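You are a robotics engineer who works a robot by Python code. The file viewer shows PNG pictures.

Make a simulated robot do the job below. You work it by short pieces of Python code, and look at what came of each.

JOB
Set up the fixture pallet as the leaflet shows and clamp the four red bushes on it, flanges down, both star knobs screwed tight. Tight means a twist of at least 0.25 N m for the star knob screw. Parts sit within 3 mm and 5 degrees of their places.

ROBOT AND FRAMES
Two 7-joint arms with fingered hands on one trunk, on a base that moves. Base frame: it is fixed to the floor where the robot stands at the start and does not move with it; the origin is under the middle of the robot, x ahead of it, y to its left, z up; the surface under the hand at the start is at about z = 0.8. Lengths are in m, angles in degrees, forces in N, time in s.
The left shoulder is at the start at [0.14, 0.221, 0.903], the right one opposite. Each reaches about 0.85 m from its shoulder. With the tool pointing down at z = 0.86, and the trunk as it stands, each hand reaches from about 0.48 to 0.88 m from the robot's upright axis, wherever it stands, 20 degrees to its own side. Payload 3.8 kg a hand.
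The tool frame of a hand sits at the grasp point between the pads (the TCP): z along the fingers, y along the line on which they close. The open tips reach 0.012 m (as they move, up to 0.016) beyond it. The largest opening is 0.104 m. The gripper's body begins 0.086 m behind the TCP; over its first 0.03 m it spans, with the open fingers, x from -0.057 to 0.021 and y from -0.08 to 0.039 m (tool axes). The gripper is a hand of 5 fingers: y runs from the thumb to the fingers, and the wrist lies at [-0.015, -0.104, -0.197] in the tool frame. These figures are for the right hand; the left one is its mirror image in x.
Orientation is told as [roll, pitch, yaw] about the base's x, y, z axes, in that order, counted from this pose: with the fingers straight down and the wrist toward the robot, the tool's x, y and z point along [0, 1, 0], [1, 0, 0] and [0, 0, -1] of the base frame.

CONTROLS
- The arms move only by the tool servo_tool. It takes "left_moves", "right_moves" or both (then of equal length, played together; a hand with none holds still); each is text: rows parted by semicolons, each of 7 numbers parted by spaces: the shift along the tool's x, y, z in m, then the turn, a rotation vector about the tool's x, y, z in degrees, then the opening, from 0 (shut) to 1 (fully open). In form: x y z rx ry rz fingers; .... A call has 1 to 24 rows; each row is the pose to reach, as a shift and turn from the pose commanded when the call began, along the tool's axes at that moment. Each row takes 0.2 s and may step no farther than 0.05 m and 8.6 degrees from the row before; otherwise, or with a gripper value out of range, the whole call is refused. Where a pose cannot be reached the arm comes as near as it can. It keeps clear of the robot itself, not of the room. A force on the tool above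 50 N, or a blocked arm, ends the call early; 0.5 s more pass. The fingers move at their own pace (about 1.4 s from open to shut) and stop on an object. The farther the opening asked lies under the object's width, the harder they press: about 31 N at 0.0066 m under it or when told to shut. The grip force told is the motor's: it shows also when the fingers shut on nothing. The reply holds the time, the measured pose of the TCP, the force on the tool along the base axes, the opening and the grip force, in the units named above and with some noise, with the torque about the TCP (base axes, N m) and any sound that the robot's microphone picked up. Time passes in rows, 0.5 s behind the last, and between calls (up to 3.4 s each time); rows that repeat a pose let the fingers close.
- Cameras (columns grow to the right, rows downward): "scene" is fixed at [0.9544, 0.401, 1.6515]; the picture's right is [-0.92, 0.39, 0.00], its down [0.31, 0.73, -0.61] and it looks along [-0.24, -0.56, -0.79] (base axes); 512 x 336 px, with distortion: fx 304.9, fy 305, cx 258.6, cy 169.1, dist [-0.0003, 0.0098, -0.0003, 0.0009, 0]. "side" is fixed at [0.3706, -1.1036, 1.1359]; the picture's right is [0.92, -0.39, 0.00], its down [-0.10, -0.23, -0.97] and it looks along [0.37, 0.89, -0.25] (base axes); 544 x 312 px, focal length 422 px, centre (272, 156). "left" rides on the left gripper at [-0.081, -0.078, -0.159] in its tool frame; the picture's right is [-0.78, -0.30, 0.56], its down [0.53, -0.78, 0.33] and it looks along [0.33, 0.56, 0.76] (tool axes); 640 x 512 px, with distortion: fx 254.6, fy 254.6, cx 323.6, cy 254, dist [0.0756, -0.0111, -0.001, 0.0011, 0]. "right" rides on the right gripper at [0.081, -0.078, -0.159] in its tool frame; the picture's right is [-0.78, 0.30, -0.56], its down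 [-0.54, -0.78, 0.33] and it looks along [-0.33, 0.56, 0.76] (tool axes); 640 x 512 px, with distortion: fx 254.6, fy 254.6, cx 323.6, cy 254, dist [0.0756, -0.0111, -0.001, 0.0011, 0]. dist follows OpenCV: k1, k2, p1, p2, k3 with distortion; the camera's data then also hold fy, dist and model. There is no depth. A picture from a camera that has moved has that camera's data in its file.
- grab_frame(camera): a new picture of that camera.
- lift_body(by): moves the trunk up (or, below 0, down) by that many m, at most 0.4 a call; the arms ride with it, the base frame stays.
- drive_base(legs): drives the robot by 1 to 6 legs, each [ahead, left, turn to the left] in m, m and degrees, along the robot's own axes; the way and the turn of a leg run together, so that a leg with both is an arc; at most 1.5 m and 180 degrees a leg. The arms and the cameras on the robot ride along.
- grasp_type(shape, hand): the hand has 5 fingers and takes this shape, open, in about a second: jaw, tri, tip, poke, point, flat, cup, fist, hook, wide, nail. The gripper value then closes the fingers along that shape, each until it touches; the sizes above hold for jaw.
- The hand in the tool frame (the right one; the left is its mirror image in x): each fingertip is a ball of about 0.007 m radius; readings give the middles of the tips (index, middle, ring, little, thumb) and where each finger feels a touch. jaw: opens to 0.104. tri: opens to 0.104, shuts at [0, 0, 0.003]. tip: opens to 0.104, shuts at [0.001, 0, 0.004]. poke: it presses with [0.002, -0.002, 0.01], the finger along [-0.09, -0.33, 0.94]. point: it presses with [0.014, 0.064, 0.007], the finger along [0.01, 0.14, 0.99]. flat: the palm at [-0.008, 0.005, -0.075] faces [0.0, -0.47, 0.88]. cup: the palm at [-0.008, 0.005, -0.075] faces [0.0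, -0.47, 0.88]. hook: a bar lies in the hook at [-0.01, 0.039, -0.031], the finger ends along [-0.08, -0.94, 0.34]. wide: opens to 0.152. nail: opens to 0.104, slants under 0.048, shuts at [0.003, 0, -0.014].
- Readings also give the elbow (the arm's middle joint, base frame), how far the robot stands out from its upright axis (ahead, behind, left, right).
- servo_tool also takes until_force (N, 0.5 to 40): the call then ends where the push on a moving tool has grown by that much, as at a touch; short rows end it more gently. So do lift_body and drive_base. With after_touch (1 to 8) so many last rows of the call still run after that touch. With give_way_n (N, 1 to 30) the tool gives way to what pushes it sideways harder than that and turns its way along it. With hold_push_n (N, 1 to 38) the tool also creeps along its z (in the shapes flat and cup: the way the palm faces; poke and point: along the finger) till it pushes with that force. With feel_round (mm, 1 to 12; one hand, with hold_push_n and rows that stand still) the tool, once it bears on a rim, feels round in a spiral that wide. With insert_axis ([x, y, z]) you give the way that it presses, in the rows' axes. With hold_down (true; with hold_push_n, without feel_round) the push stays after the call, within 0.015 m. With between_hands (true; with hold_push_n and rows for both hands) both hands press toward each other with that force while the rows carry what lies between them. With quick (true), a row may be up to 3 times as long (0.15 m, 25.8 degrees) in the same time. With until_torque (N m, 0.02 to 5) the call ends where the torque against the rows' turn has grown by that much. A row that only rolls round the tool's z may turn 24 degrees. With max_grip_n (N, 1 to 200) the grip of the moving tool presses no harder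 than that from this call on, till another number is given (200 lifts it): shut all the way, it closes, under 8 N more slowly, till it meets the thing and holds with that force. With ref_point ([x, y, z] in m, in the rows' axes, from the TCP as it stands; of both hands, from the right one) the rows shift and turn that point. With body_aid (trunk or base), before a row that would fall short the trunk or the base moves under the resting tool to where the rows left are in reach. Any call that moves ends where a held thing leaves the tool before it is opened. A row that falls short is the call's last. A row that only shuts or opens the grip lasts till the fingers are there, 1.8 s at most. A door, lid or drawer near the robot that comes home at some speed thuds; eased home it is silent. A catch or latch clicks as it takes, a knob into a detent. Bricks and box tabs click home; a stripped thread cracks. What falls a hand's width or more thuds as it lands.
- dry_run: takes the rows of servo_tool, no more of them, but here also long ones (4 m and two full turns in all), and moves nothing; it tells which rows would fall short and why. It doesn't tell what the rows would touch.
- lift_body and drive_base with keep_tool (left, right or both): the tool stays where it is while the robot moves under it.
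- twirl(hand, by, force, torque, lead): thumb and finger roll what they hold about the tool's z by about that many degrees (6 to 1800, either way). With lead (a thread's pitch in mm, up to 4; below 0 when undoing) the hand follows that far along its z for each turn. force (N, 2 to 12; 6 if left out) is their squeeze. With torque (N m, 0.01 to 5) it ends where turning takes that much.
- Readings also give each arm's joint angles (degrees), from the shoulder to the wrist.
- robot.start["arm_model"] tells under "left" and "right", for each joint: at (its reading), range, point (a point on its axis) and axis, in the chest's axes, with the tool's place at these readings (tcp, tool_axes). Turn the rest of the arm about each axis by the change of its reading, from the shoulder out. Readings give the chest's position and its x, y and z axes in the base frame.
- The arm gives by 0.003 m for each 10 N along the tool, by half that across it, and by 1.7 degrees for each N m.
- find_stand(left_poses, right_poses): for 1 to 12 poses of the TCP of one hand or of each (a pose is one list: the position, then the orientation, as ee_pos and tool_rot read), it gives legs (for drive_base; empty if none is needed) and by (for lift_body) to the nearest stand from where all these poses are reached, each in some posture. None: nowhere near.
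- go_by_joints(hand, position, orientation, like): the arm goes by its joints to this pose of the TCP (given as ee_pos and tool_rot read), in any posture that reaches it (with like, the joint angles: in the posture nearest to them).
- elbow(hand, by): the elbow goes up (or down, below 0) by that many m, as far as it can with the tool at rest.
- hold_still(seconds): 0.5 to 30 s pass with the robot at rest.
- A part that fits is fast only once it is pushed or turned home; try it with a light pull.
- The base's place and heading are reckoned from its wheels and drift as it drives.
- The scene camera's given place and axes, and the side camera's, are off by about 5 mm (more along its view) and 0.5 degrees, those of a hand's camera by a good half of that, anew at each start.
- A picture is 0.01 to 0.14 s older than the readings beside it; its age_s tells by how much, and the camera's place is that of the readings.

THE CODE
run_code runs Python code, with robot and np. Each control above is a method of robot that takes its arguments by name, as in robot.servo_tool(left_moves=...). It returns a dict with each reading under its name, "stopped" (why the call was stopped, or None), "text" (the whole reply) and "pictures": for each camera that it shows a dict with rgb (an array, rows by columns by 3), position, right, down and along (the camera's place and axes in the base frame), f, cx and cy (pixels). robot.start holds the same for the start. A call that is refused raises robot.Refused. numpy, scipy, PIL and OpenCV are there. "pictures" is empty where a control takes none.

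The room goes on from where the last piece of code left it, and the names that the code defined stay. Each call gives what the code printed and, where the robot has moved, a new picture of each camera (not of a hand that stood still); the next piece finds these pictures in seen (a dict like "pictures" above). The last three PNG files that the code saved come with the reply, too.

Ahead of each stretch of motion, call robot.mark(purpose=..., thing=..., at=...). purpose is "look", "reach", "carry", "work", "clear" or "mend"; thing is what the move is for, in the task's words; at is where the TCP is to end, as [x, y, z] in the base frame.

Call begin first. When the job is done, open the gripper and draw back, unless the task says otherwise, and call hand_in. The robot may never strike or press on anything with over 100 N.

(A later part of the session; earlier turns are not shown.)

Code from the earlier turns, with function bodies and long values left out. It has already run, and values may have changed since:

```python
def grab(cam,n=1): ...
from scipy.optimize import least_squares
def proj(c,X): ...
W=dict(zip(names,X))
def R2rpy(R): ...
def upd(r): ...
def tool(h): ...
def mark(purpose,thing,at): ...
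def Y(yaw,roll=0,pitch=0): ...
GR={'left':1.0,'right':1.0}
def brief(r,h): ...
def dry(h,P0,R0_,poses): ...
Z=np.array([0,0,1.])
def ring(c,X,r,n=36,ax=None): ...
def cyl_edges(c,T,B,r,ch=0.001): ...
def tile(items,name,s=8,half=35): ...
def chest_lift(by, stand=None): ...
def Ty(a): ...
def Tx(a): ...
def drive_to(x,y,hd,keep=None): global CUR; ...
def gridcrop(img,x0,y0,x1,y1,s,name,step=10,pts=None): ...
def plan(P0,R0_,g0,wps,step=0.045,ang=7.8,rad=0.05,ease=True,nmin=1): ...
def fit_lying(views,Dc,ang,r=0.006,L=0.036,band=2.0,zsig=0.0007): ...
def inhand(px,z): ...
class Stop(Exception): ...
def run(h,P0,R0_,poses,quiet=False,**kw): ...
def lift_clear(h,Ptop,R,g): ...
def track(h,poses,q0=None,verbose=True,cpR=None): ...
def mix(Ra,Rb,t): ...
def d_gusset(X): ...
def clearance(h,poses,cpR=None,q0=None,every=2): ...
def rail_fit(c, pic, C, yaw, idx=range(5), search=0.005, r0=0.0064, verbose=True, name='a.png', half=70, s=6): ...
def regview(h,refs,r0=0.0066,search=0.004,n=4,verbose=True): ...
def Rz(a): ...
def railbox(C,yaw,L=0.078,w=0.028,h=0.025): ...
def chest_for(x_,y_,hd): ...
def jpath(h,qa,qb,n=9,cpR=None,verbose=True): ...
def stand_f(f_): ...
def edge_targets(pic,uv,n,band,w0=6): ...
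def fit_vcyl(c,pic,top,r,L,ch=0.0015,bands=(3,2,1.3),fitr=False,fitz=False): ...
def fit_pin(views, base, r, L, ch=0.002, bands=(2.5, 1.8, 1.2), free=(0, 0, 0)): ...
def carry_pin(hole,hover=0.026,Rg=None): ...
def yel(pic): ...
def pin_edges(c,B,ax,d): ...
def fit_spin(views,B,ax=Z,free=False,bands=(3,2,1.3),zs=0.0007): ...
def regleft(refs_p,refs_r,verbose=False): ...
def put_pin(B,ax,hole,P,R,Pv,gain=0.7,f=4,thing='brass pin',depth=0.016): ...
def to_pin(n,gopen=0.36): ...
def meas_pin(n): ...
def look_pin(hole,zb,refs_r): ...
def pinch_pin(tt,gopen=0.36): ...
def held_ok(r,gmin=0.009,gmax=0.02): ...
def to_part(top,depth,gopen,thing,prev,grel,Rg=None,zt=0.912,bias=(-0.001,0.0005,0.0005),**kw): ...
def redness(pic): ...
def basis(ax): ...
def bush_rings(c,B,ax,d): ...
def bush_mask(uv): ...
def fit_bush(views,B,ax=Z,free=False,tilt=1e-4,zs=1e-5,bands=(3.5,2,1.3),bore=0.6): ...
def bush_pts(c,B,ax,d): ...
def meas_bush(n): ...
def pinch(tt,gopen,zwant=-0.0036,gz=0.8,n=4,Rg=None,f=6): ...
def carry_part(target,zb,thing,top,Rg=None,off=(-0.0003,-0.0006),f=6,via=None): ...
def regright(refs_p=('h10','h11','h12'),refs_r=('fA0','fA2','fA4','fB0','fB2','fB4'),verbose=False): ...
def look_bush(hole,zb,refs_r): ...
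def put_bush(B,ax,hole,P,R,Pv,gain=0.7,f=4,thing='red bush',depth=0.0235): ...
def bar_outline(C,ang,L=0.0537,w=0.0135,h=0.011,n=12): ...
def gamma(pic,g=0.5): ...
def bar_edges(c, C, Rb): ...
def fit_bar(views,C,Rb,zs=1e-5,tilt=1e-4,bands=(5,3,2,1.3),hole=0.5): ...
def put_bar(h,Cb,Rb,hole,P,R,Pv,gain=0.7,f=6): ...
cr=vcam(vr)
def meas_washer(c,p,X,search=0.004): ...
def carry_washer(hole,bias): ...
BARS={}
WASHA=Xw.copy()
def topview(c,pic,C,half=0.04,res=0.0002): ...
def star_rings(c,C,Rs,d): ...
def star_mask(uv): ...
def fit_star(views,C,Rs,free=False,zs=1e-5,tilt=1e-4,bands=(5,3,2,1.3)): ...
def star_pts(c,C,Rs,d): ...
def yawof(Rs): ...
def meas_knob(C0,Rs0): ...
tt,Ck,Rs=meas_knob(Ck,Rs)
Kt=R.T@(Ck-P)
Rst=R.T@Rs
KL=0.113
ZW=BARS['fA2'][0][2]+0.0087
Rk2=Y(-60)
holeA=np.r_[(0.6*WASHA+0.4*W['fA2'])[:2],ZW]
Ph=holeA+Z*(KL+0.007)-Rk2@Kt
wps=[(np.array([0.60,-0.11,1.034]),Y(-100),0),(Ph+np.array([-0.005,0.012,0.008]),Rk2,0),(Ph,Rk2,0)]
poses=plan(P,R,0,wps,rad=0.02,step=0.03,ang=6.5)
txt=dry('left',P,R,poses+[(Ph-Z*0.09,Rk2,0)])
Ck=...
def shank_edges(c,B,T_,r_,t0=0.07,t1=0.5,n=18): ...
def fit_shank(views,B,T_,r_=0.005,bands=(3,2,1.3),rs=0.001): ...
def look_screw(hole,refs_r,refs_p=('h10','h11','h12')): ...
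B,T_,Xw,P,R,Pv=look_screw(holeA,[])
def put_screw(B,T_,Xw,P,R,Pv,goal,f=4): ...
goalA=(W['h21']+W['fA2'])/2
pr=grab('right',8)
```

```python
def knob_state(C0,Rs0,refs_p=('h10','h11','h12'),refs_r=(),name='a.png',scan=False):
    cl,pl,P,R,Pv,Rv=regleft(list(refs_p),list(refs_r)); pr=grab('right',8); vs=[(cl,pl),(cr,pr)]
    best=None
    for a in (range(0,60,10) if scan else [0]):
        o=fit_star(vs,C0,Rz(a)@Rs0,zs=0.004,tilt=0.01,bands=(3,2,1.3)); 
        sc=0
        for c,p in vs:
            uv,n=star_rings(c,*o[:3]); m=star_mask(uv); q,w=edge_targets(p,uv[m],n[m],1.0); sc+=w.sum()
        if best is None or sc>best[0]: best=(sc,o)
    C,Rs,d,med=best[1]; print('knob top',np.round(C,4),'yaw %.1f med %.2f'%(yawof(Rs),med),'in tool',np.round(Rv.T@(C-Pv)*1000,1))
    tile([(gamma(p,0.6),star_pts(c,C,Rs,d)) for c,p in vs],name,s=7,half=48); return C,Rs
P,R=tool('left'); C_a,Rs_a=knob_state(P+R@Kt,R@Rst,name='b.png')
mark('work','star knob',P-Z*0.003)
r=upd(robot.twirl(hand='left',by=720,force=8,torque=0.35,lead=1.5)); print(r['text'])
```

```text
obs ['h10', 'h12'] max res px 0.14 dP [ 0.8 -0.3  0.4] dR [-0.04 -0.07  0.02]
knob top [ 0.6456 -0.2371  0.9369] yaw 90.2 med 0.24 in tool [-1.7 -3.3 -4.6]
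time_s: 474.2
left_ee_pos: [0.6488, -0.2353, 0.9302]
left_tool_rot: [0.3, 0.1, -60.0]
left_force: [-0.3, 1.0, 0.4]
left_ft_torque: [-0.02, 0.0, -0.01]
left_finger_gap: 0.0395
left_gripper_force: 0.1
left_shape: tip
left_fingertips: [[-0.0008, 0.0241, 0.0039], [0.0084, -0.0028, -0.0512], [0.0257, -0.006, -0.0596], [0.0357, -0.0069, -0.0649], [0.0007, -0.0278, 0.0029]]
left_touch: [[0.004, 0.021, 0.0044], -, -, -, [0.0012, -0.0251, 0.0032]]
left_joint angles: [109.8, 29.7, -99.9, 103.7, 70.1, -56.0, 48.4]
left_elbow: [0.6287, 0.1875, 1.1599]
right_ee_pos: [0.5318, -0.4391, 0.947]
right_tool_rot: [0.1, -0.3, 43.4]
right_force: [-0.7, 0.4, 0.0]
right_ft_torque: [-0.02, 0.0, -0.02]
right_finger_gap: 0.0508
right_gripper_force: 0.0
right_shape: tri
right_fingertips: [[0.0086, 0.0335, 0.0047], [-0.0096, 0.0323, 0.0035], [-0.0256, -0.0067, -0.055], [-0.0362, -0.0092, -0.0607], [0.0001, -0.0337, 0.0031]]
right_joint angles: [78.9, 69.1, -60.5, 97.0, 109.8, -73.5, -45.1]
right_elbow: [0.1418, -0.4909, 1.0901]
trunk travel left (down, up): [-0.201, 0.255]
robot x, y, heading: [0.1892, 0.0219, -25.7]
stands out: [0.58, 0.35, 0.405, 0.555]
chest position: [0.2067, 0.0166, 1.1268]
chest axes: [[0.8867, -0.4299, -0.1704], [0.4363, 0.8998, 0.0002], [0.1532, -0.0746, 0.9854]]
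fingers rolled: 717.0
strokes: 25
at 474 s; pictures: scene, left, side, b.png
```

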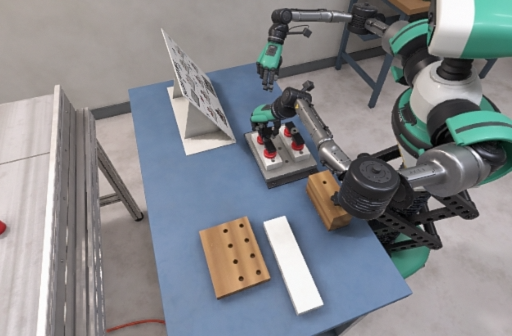

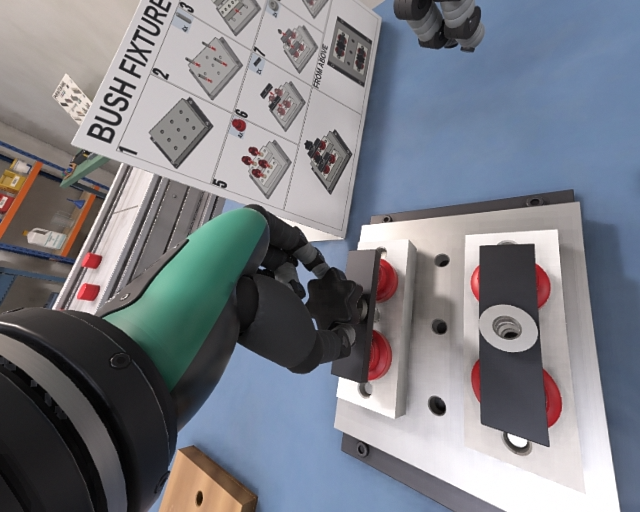

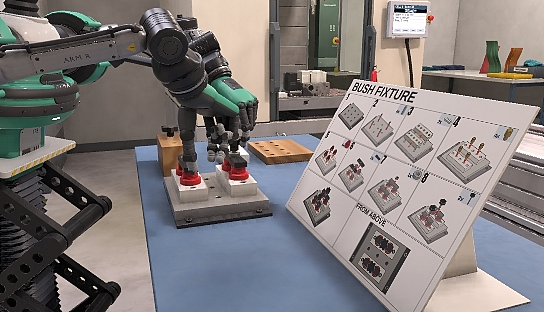

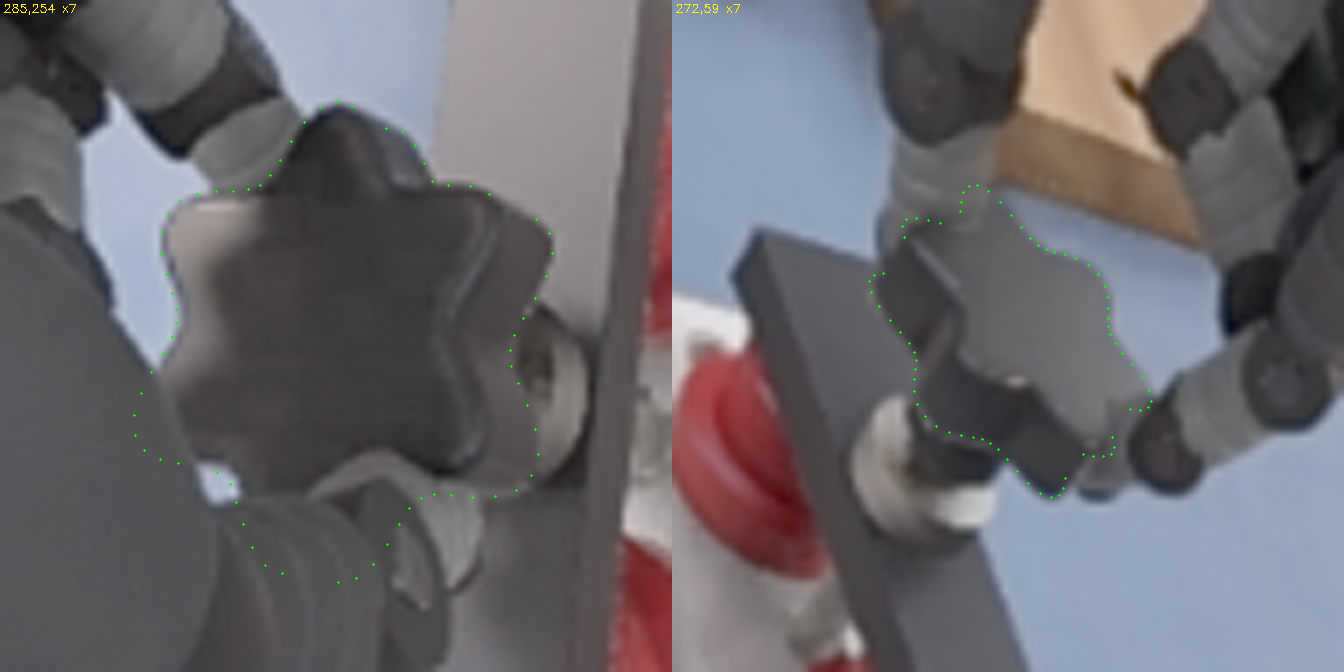

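```python
C_b,Rs_b=knob_state(C_a-Z*0.001,Rs_a,scan=True); print(np.round((C_b-C_a)*1000,1))
```

```text
obs ['h10', 'h12'] max res px 0.2 dP [ 1.1 -0.2 -0.4] dR [ 0.   -0.07 -0.01]
knob top [ 0.6456 -0.2372  0.9369] yaw 146.8 med 0.23 in tool [-1.9 -2.8 -6.9]
[ 0.  -0.1 -0. ]
at 474 s; pictures: a.png
```

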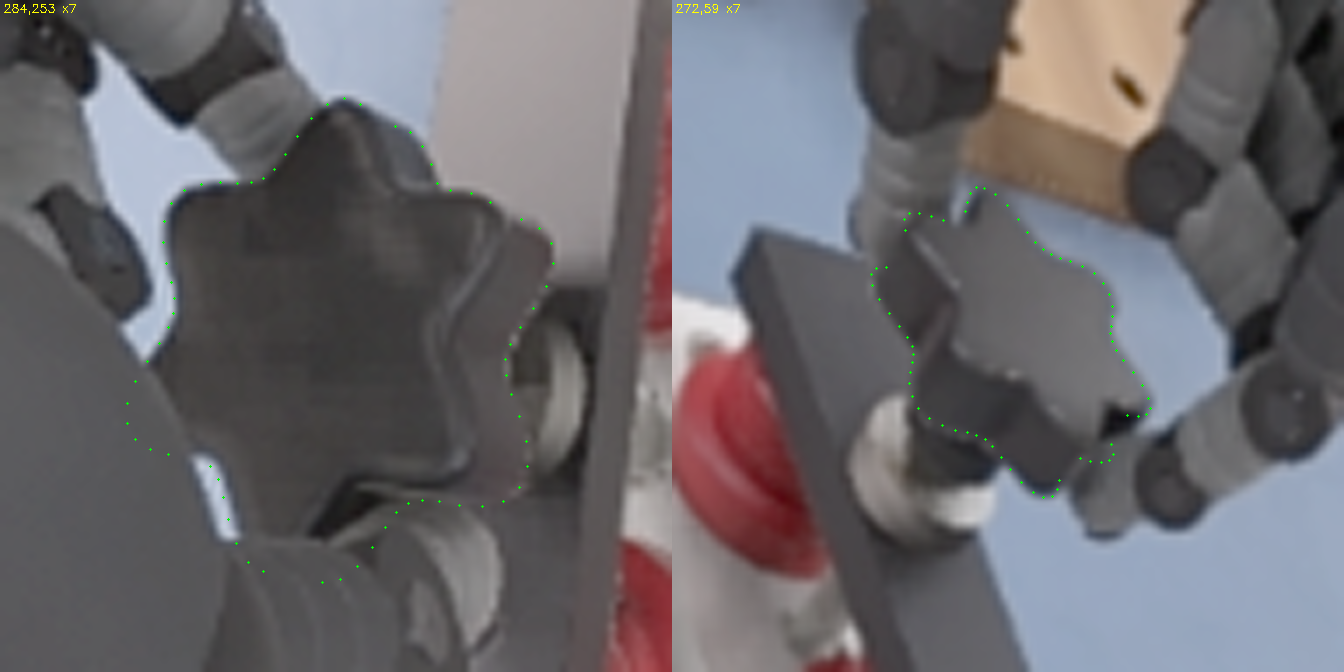

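```python
P,R=tool('left'); GR['left']=0.38
AXA=C_b.copy()
def kpose(ax,yaw,z,off=(-0.0004,-0.0015)): Rr_=Y(yaw); return np.r_[ax[:2],z]-Rr_@np.array([off[0],off[1],0]),Rr_
for ys in (range(-60,-221,-20),range(-60,101,20)):
    poses=[kpose(AXA,y_,0.933)+(0.4,) for y_ in ys]; o_=clearance('left',poses,every=1); print(dry('left',P,R,poses)[:260]); print()
```

```text
0 [ 0.647 -0.238  0.933] [ 110   30 -100  104   71  -56   49] e 0.000 leaf hand 0.158 arm 0.335 gus 0.232 zmin 1.003 wr [ 0.61 -0.14  1.13] el [0.63 0.19 1.16]
1 [ 0.646 -0.239  0.933] [105  32 -95  99  84 -51  17] e 0.000 leaf hand 0.147 arm 0.317 gus 0.216 zmin 1.003 wr [ 0.64 -0.13  1.13] el [0.63 0.2  1.14]
2 [ 0.646 -0.239  0.933] [ 99  30 -88  91  99 -56 -16] e 0.000 leaf hand 0.145 arm 0.292 gus 0.210 zmin 1.003 wr [ 0.68 -0.14  1.13] el [0.63 0.19 1.12]
3 [ 0.645 -0.239  0.933] [ 96  25 -82  81 110 -67 -43] e 0.000 leaf hand 0.151 arm 0.261 gus 0.214 zmin 1.003 wr [ 0.71 -0.16  1.13] el [0.63 0.16 1.1 ]
4 [ 0.645 -0.239  0.933] [ 95  18 -80  68 116 -80 -66] e 0.000 leaf hand 0.157 arm 0.227 gus 0.229 zmin 1.003 wr [ 0.73 -0.18  1.13] el [0.62 0.13 1.1 ]
5 [ 0.644 -0.238  0.933] [ 95   9 -79  53 118 -94 -87] e 0.000 leaf hand 0.134 arm 0.195 gus 0.204 zmin 1.003 wr [ 0.75 -0.22  1.13] el [0.61 0.08 1.1 ]
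6 [ 0.644 -0.238  0.933] [  98   -3  -81   36  116 -108 -109] e 0.000 leaf hand 0.128 arm 0.170 gus 0.187 zmin 1.003 wr [ 0.75 -0.25  1.13] el [0.58 0.03 1.11]
7 [ 0.644 -0.237  0.933] [ 108  -17 -132   19  158 -113 -139] e 0.004 leaf hand 0.139 arm 0.165 gus 0.187 zmin 1.003 wr [ 0.73 -0.28  1.13] el [ 0.54 -0.02  1.14]
8 [ 0.644 -0.237  0.933] [ 113  -20 -144   25  162 -113 -159] e 0.012 leaf hand 0.143 arm 0.183 gus 0.203 zmin 1.003 wr [ 0.7  -0.3   1.13] el [ 0.53 -0.03  1.16]
left hand would fall short: row 9 (row 9: joint 5, 6 at its end (1 is at the shoulder); short by 0.002 m and 20.0 degrees; no clear posture reaches the last pose from here; it does with the base 0.1 m ahead and 0.0 to the left; it does with the tool turned by 

0 [ 0.647 -0.238  0.933] [ 110   30 -100  104   71  -56   49] e 0.000 leaf hand 0.158 arm 0.335 gus 0.232 zmin 1.003 wr [ 0.61 -0.14  1.13] el [0.63 0.19 1.16]
1 [ 0.647 -0.238  0.933] [ 111   25 -101  104   63  -68   73] e 0.000 leaf hand 0.169 arm 0.345 gus 0.238 zmin 1.003 wr [ 0.58 -0.16  1.13] el [0.63 0.16 1.17]
2 [ 0.647 -0.237  0.933] [ 112   19 -101  101   63  -81   93] e 0.000 leaf hand 0.166 arm 0.347 gus 0.234 zmin 1.003 wr [ 0.55 -0.19  1.13] el [0.62 0.13 1.18]
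3 [ 0.647 -0.237  0.933] [ 112   12 -101   94   66  -93  109] e 0.000 leaf hand 0.165 arm 0.341 gus 0.238 zmin 1.003 wr [ 0.54 -0.22  1.13] el [0.61 0.1  1.18]
4 [ 0.647 -0.236  0.933] [ 110    5 -100   85   71 -103  123] e 0.000 leaf hand 0.169 arm 0.328 gus 0.247 zmin 1.003 wr [ 0.54 -0.26  1.13] el [0.6  0.06 1.17]
5 [ 0.647 -0.236  0.933] [ 108   -2  -99   73   76 -112  136] e 0.000 leaf hand 0.170 arm 0.309 gus 0.234 zmin 1.003 wr [ 0.56 -0.29  1.13] el [0.58 0.04 1.16]
6 [ 0.646 -0.236  0.933] [ 112   -9 -107   59   92 -113  148] e 0.000 leaf hand 0.171 arm 0.284 gus 0.205 zmin 1.003 wr [ 0.58 -0.32  1.13] el [0.56 0.01 1.17]
7 [ 0.646 -0.236  0.933] [ 115  -18 -121   43  113 -113  157] e 0.000 leaf hand 0.151 arm 0.254 gus 0.189 zmin 1.003 wr [ 0.61 -0.34  1.13] el [ 0.53 -0.02  1.18]
8 [ 0.645 -0.236  0.933] [ 116  -21 -133   35  133 -113  170] e 0.008 leaf hand 0.137 arm 0.229 gus 0.193 zmin 1.003 wr [ 0.64 -0.33  1.13] el [ 0.52 -0.03  1.18]
left hand would fall short: row 9 (row 9: joint 2, 6 at its end (1 is at the shoulder); short by 0.002 m and 3.0 degrees; no clear posture reaches the last pose from here; it does with the base 0.1 m ahead and 0.0 to the left; it does with the tool turned by [
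at 474 s; pictures: scene, side
```

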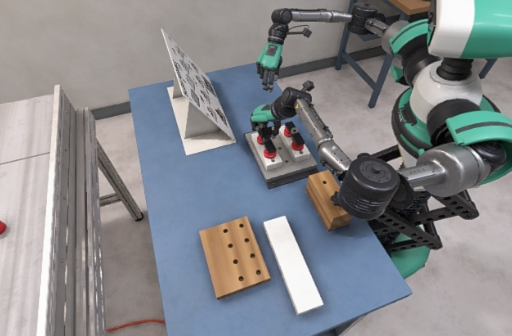

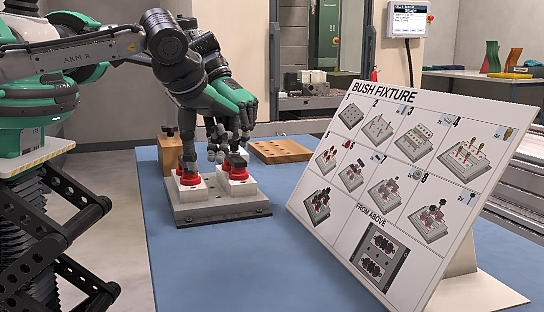

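```python
def roll_rows(angs,g,dz=0): return '; '.join('0 0 %.5f 0 0 %.2f %.3f'%(dz if np.isscalar(dz) else dz[i],a,g if np.isscalar(g) else g[i]) for i,a in enumerate(angs))
def ramp(total,step):
    n=int(np.ceil(abs(total)/step+0.9)); w=np.ones(n); w[0]=0.55; w[-1]=0.55; return np.cumsum(w)/w.sum()*total
def show_turn(r):
    P,R=tool('left'); print('   yaw %.1f z %.4f'%(R2rpy(R)[2],P[2]),'T',r['left_ft_torque'],'F',r['left_force'],'heard',r.get('heard') if 'heard' in r['text'] else None)
cl,pl,P,R,Pv,Rv=regleft(['h10','h11','h12'],[])
KOFF=np.array([-0.0003,-0.0012,0])
Rg=Y(-62.5); Pg=np.r_[C_b[:2],C_b[2]-0.004]-Rg@KOFF+(P-Pv)
mark('work','star knob',Pg)
r=run('left',P,R,[(Pg,Rg,0.38),(Pg,Rg,0)]+[(Pg,Rg,0)]*2,max_grip_n=16)
r=upd(robot.servo_tool(left_moves=roll_rows(ramp(100,15),0),max_grip_n=16,hold_push_n=2.5,until_torque=0.15)); brief(r,'left'); show_turn(r); GR['left']=0
```

```text
obs ['h10', 'h11', 'h12'] max res px 0.28 dP [ 1.2 -0.2 -0.4] dR [ 0.   -0.08 -0.01]
t=475.7 stop=None P=[ 0.6471 -0.2375  0.9326] rpy=[ -0.   -0.4 -62.5] F=[0.8, 0.9, -1.0] T=[-0.03, 0.0, 0.03] gap=0.0321 gf=7.4 q=[109.6, 30.5, -99.4, 104.2, 71.3, -54.9, 45.7] elb=[0.6284, 0.1938, 1.1612]
   | left_mean force: [0.8, 0.91, -0.71]
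   | left_touch: [[0.0004, 0.0182, 0.0038], -, -, -, [-0.0002, -0.0203, 0.0026]]
   | right_mean force: [-0.01, 0.22, 0.07]
   | left joints allow a turn about the tool's z of: [130.0, -150.0]
t=477.7 stop=None P=[ 0.6458 -0.2379  0.931 ] rpy=[   0.1   -0.4 -162.3] F=[1.0, 2.0, 2.7] T=[-0.01, -0.01, 0.03] gap=0.0293 gf=15.9 q=[95.4, 7.8, -79.5, 51.9, 118.0, -95.7, -89.4] elb=[0.6043, 0.0793, 1.1034]
   | left_touch: [[-0.0005, 0.0169, 0.0037], -, -, -, [0.0, -0.02, 0.0033]]
   | left joints allow a turn about the tool's z of: [30.0, -250.0]
   yaw -162.3 z 0.9310 T [-0.01, -0.01, 0.03] F [1.0, 2.0, 2.7] heard None
at 478 s; pictures: scene, left, side
```

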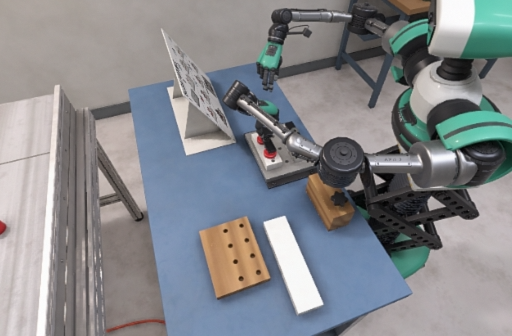

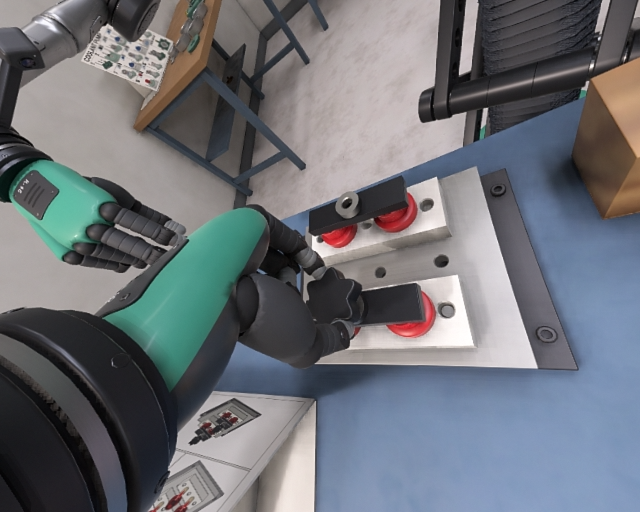

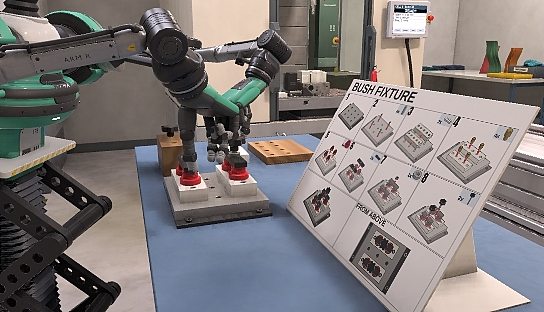

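```python
C_c,Rs_c=knob_state(C_b-Z*0.0005,Rz(-100)@Rs_b,refs_r=('fA4','fB4')); print(np.round((C_c-C_b)*1000,1))
pr=grab('right',10)
def hubview(C,zw,name='b.png'):
    pr=grab('right',10); pts=np.vstack([ring(cr,np.r_[C[:2],zw],0.013)[::2],ring(cr,C-Z*0.027,0.0085)[::2]])
    tile([(gamma(pr,0.5),pts)],name,s=16,half=24)
hubview(C_c,ZW)
```

```text
obs ['h10', 'h11', 'fA4'] max res px 0.65 dP [-1.2 -1.7 -0.2] dR [-0.05  0.04  0.01]
knob top [ 0.6463 -0.2375  0.9366] yaw 49.3 med 0.21 in tool [-1.4 -2.1 -5.9]
[ 0.6 -0.3 -0.2]
at 478 s; pictures: a.png, b.png
```

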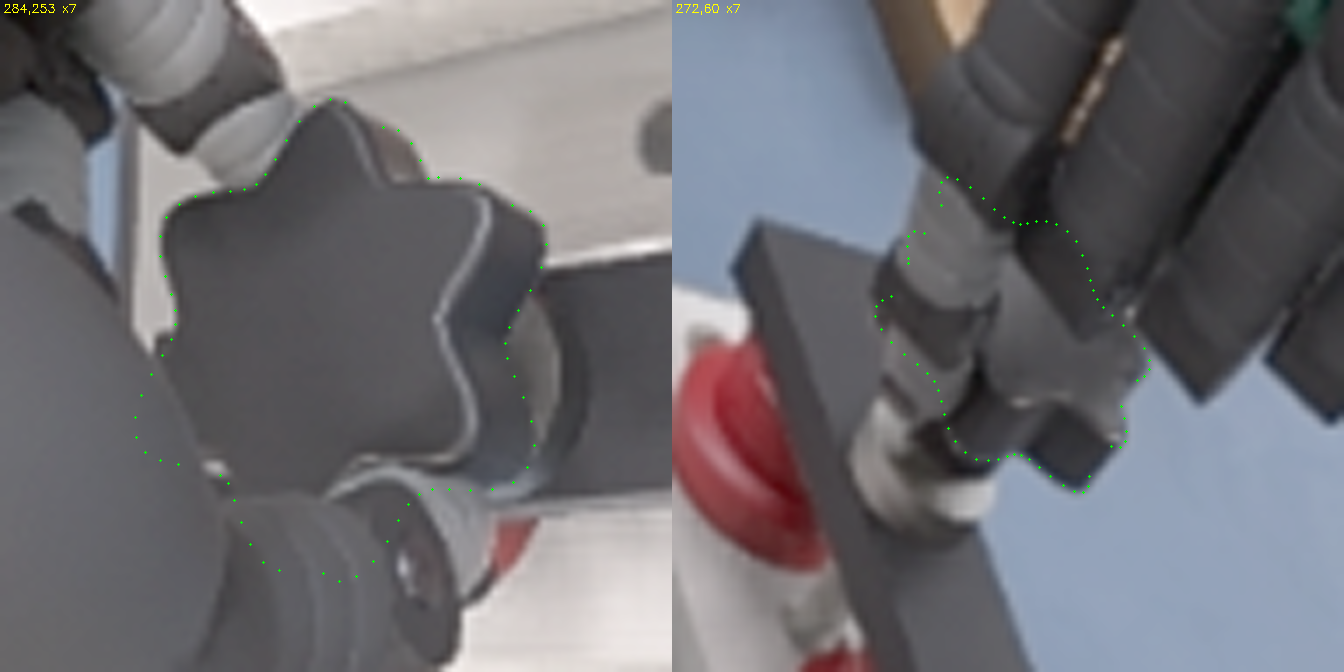

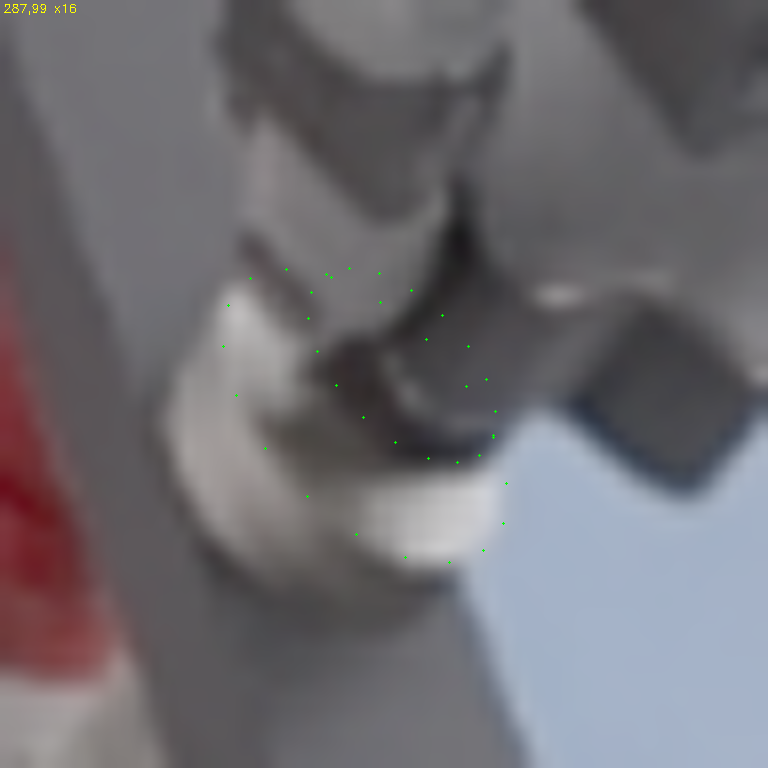

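```python
def back(total,ax,ztop,gopen=0.66,f=16):
    a=ramp(-total,22); a=np.r_[0,a]
    r=upd(robot.servo_tool(left_moves=roll_rows(a,gopen),max_grip_n=f)); GR['left']=gopen
    if r['stopped']: raise Stop(r['stopped'])
    P,R=tool('left'); Pg=np.r_[ax[:2],ztop-0.0035]-R@KOFF; Rg=Y(R2rpy(R)[2]); print('   back: yaw %.1f off'%R2rpy(R)[2],np.round((P-Pg)*1000,1))
    Pg=P+(Pg-P)*0.8
    r=run('left',P,R,[(Pg,R,0.5),(Pg,R,0),(Pg,R,0)],quiet=True,max_grip_n=f); print('   grip',r['left_finger_gap'],r['left_gripper_force'],r.get('left_touch'),r['left_force']); return r
def fwd(total,step=15,tq=0.15,push=2.5,f=16):
    r=upd(robot.servo_tool(left_moves=roll_rows(ramp(total,step),0),max_grip_n=f,hold_push_n=push,until_torque=tq)); GR['left']=0; print('t',r['time_s'],r['stopped'],'gap',r['left_finger_gap'],'gf',r['left_gripper_force']); show_turn(r); return r
AXA=np.array([0.6455,-0.2372]); zt=0.9365
mark('work','star knob',np.r_[AXA,zt-0.005])
for k in range(2):
    back(180,AXA,zt); r=fwd(180)
    if r['stopped']: break
    zt-=0.0006
P,R=tool('left'); C_d,Rs_d=knob_state(np.r_[AXA,zt],R@Rst,refs_r=('fA4','fB4')); hubview(C_d,ZW)
```

```text
back: yaw 17.8 off [ 0.7 -0.8 -2.7]
   grip 0.0328 7.6 [[0.0008, 0.0179, 0.0039], None, None, None, [0.0002, -0.0203, 0.0035]] [2.3, -0.2, 0.0]
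t 487.0 None gap 0.0312 gf 16.8
   yaw -162.3 z 0.9311 T [0.03, -0.01, 0.05] F [1.9, -0.8, 3.4] heard None
   back: yaw 17.4 off [-1.5  0.3 -2.8]
   grip 0.0331 16.2 [[-0.0028, 0.02, 0.0045], None, None, None, [-0.0013, -0.0195, 0.0029]] [-1.1, 1.6, -0.1]
t 496.1 None gap 0.0314 gf 16.2
   yaw -162.6 z 0.9303 T [0.02, -0.01, 0.04] F [0.1, 0.3, 3.9] heard None
obs ['h10', 'h11', 'fA4', 'fB4'] max res px 0.69 dP [-1.3 -0.2  0. ] dR [ 0.    0.05 -0.  ]
knob top [ 0.646  -0.2379  0.9348] yaw -9.9 med 0.17 in tool [-1.1 -0.2 -4.5]
at 496 s; pictures: scene, side, a.png, b.png
```

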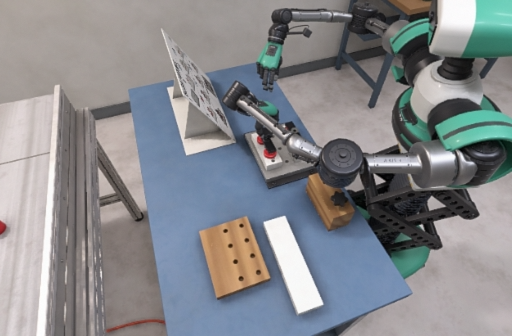

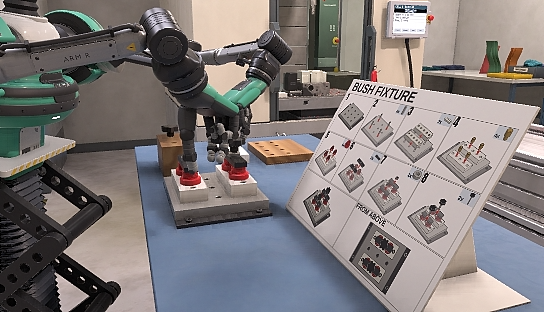

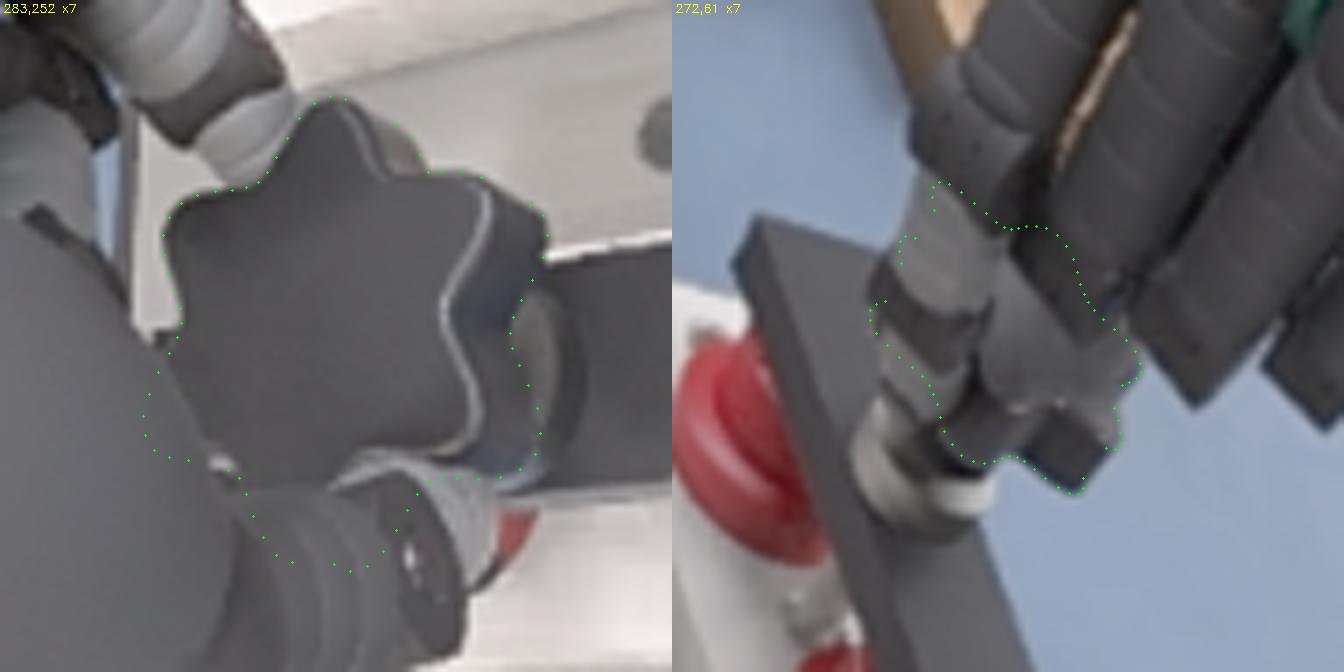

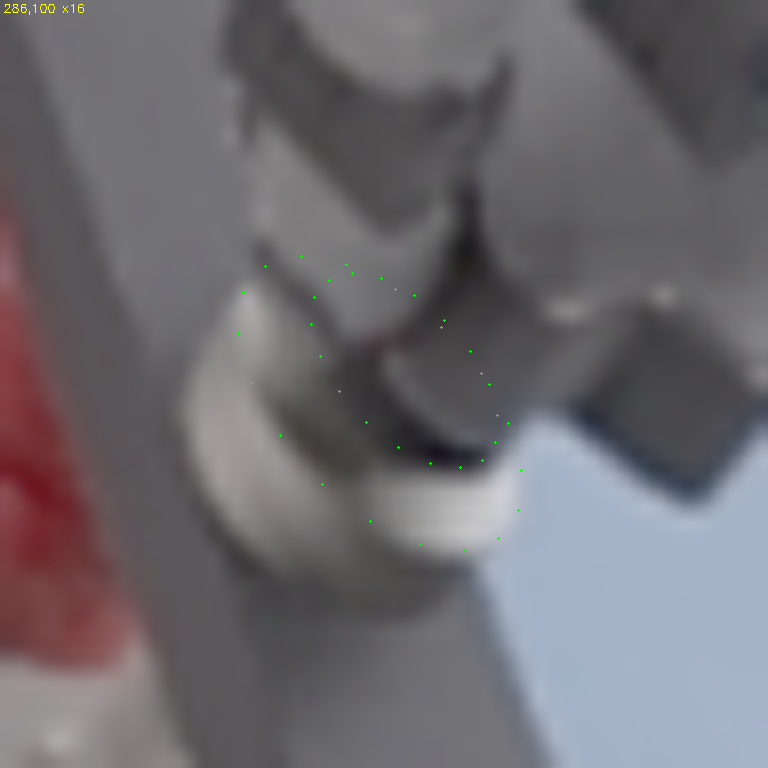

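```python
zt=0.9348
for k in range(4):
    back(180,AXA,zt); r=fwd(180)
    if r['stopped']: break
    zt-=0.00075
P,R=tool('left'); C_d,Rs_d=knob_state(np.r_[AXA,zt],R@Rst,refs_r=('fA4','fB4')); hubview(C_d,ZW)
```

```text
back: yaw 17.6 off [-1.4 -0.2 -2.8]
   grip 0.0341 14.4 [[-0.0021, 0.0167, 0.0028], None, None, None, [0.0001, -0.0225, 0.0031]] [-1.6, 1.9, -0.6]
t 505.0 None gap 0.0308 gf 16.3
   yaw -162.3 z 0.9307 T [-0.03, 0.04, 0.07] F [-4.2, -1.3, 2.1] heard None
   back: yaw 17.7 off [ 2.6  1.  -3. ]
   grip 0.035 7.5 [[-0.0011, 0.0191, 0.0027], None, None, None, [-0.0009, -0.0213, 0.0026]] [0.8, 2.5, -0.2]
t 514.7 None gap 0.0311 gf 15.9
   yaw -162.3 z 0.9301 T [0.02, 0.01, 0.02] F [-0.7, 2.0, 2.4] heard None
   back: yaw 17.5 off [-0.5 -0.6 -0. ]
   grip 0.0296 16.0 [[0.0002, 0.0178, 0.0038], None, None, None, [-0.0002, -0.0206, 0.003]] [2.1, 0.5, -0.4]
t 523.7 None gap 0.0288 gf 15.6
   yaw -162.3 z 0.9270 T [-0.01, 0.01, 0.04] F [-0.6, -1.9, 3.1] heard None
   back: yaw 17.7 off [-1.   0.6 -3. ]
   grip 0.0292 14.6 [[0.0003, 0.0165, 0.0044], None, None, None, [-0.0001, -0.0212, 0.0027]] [1.4, 1.8, -0.3]
t 532.7 None gap 0.0272 gf 15.7
   yaw -162.7 z 0.9266 T [0.04, 0.04, 0.02] F [-3.7, 0.7, 3.1] heard None
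obs ['h10', 'h11', 'fA4', 'fB4'] max res px 0.83 dP [-0.1 -1.9  0.7] dR [-0.05 -0.01  0.02]
knob top [ 0.6461 -0.2377  0.9318] yaw -9.3 med 0.18 in tool [-0.9 -1.9 -4.5]
at 533 s; pictures: scene, left, side, a.png, b.png
```

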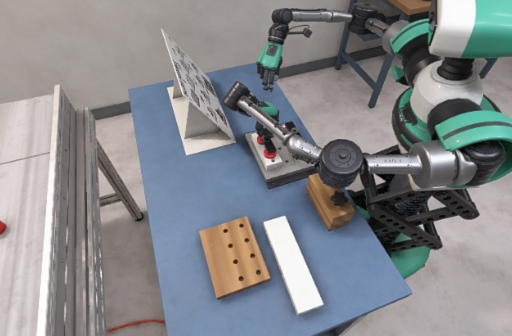

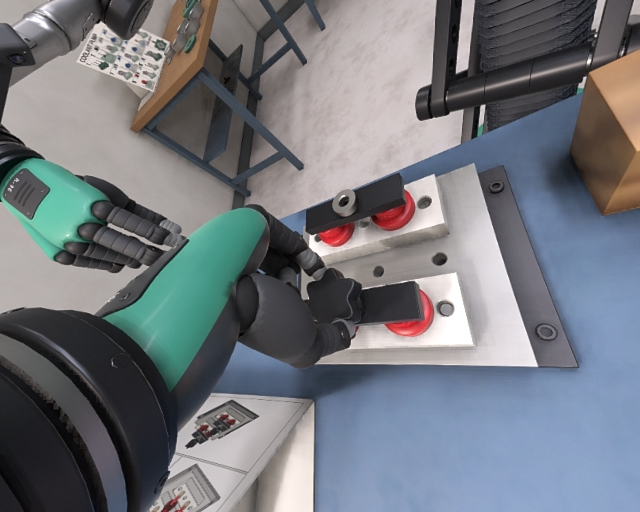

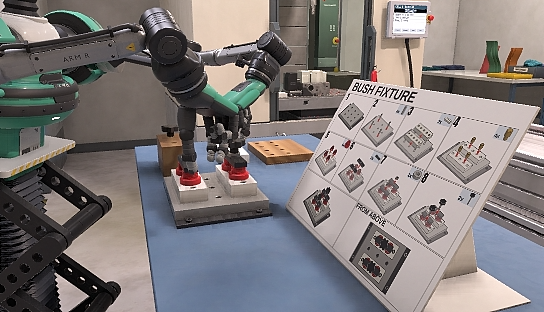

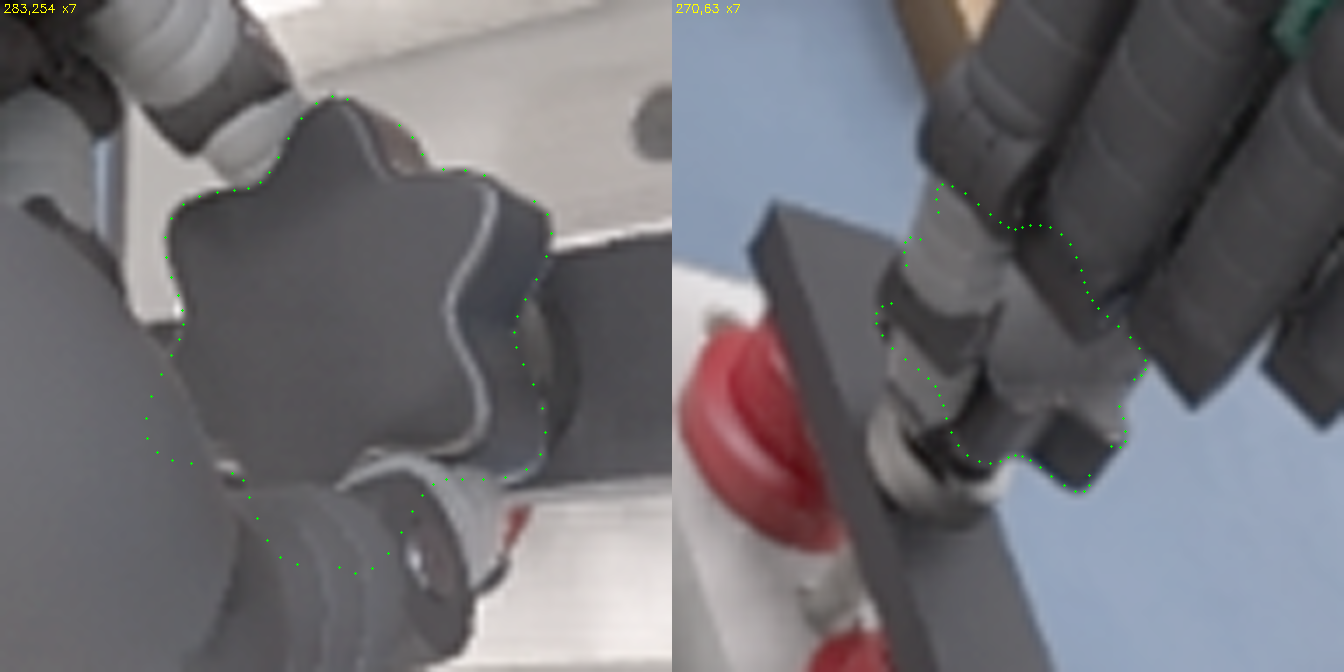

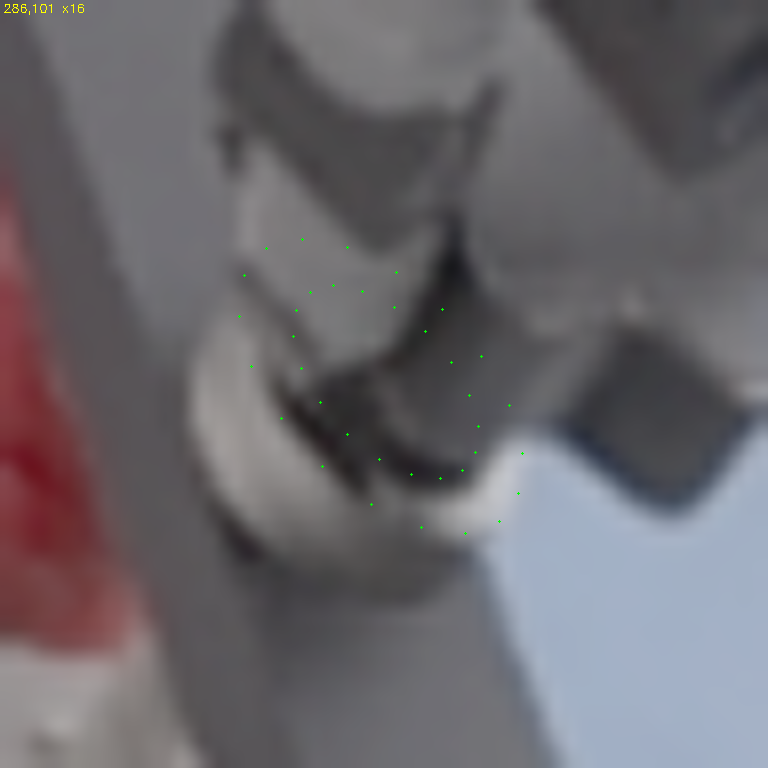

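```python
import inspect
mark('work','star knob',np.r_[AXA,0.927])
r=back(180,AXA,0.9318)
r=fwd(180)
print(r['text'])
```

```text
back: yaw 17.7 off [-1.  -1.8 -2.3]
   grip 0.033 9.1 [[-0.0008, 0.0179, 0.0047], None, None, None, [0.0063, -0.0266, 0.0029]] [2.7, 0.0, 0.7]
t 542.2 None gap 0.0302 gf 15.5
   yaw -162.6 z 0.9258 T [-0.02, 0.02, 0.05] F [-5.0, 0.3, 0.6] heard None
time_s: 542.2
left_ee_pos: [0.6459, -0.2339, 0.9257]
left_tool_rot: [0.5, -0.2, -162.3]
left_force: [-5.0, 0.3, 0.6]
left_ft_torque: [-0.02, 0.02, 0.05]
left_finger_gap: 0.0302
left_gripper_force: 15.5
left_shape: tip
left_fingertips: [[-0.0002, 0.0211, 0.0043], [0.0093, -0.0021, -0.0575], [0.0252, -0.0038, -0.0649], [0.0372, -0.005, -0.0703], [-0.0008, -0.0236, 0.0034]]
left_touch: [[-0.0001, 0.0171, 0.0044], -, -, -, [0.0, -0.02, 0.0029]]
left_joint angles: [92.7, 7.3, -75.9, 51.5, 113.9, -96.6, -89.8]
left_elbow: [0.6049, 0.0774, 1.0932]
right_ee_pos: [0.5305, -0.4401, 0.95]
right_tool_rot: [0.0, -0.4, 43.4]
right_force: [0.0, 0.1, -0.9]
right_ft_torque: [-0.03, 0.03, -0.01]
right_finger_gap: 0.0508
right_gripper_force: 0.0
right_shape: tri
right_fingertips: [[0.0086, 0.0335, 0.0047], [-0.0096, 0.0323, 0.0035], [-0.0256, -0.0067, -0.055], [-0.0362, -0.0092, -0.0607], [0.0001, -0.0337, 0.0031]]
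right_joint angles: [78.6, 68.9, -60.8, 96.8, 109.7, -73.3, -45.3]
right_elbow: [0.1439, -0.4924, 1.0903]
left joints allow a turn about the tool's z of: [30.0, -250.0]
trunk travel left (down, up): [-0.202, 0.254]
robot x, y, heading: [0.1892, 0.022, -25.7]
stands out: [0.671, 0.35, 0.325, 0.555]
chest position: [0.2044, 0.0166, 1.1292]
chest axes: [[0.8873, -0.43, -0.1667], [0.4362, 0.8999, 0.0003], [0.1498, -0.073, 0.986]]
at 542 s; pictures: scene, left, side
```

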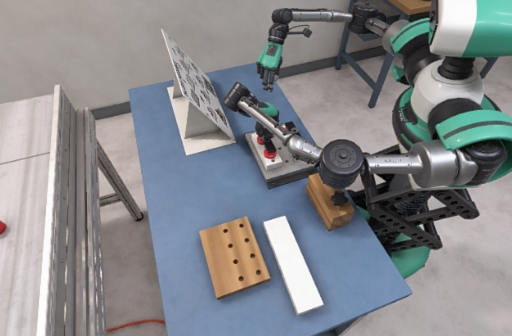

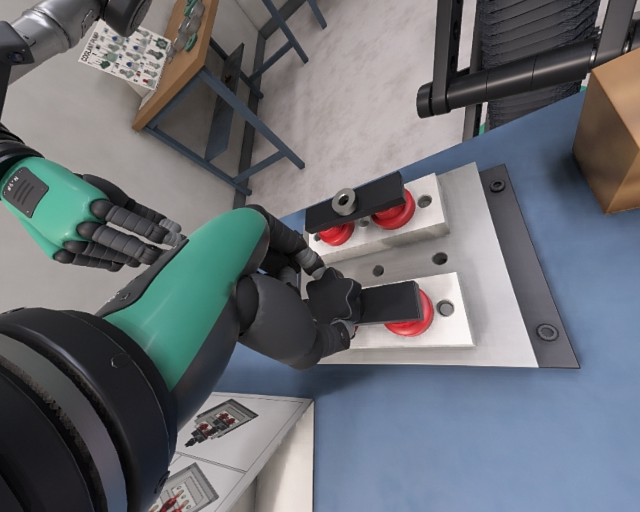

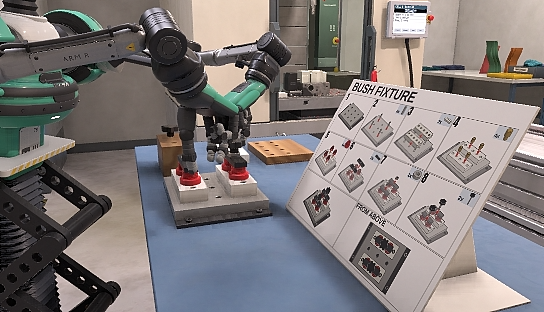

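```python
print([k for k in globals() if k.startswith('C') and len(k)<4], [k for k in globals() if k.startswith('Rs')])
print(Ck if 'Ck' in globals() else None, yawof(Rs))
C,Rs=knob_state(np.r_[AXA,0.931],Rs,scan=True)
hubview(C,ZW)
```

```text
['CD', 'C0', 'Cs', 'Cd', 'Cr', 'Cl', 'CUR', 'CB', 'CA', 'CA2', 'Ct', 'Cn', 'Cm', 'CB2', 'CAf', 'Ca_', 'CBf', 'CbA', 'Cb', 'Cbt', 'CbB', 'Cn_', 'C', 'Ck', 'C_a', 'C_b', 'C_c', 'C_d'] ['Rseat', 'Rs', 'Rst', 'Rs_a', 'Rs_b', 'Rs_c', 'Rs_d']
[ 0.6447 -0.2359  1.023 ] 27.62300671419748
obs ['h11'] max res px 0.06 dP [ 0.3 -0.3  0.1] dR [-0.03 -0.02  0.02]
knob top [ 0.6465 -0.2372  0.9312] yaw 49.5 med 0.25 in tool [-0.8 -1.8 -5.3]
at 542 s; pictures: a.png, b.png
```

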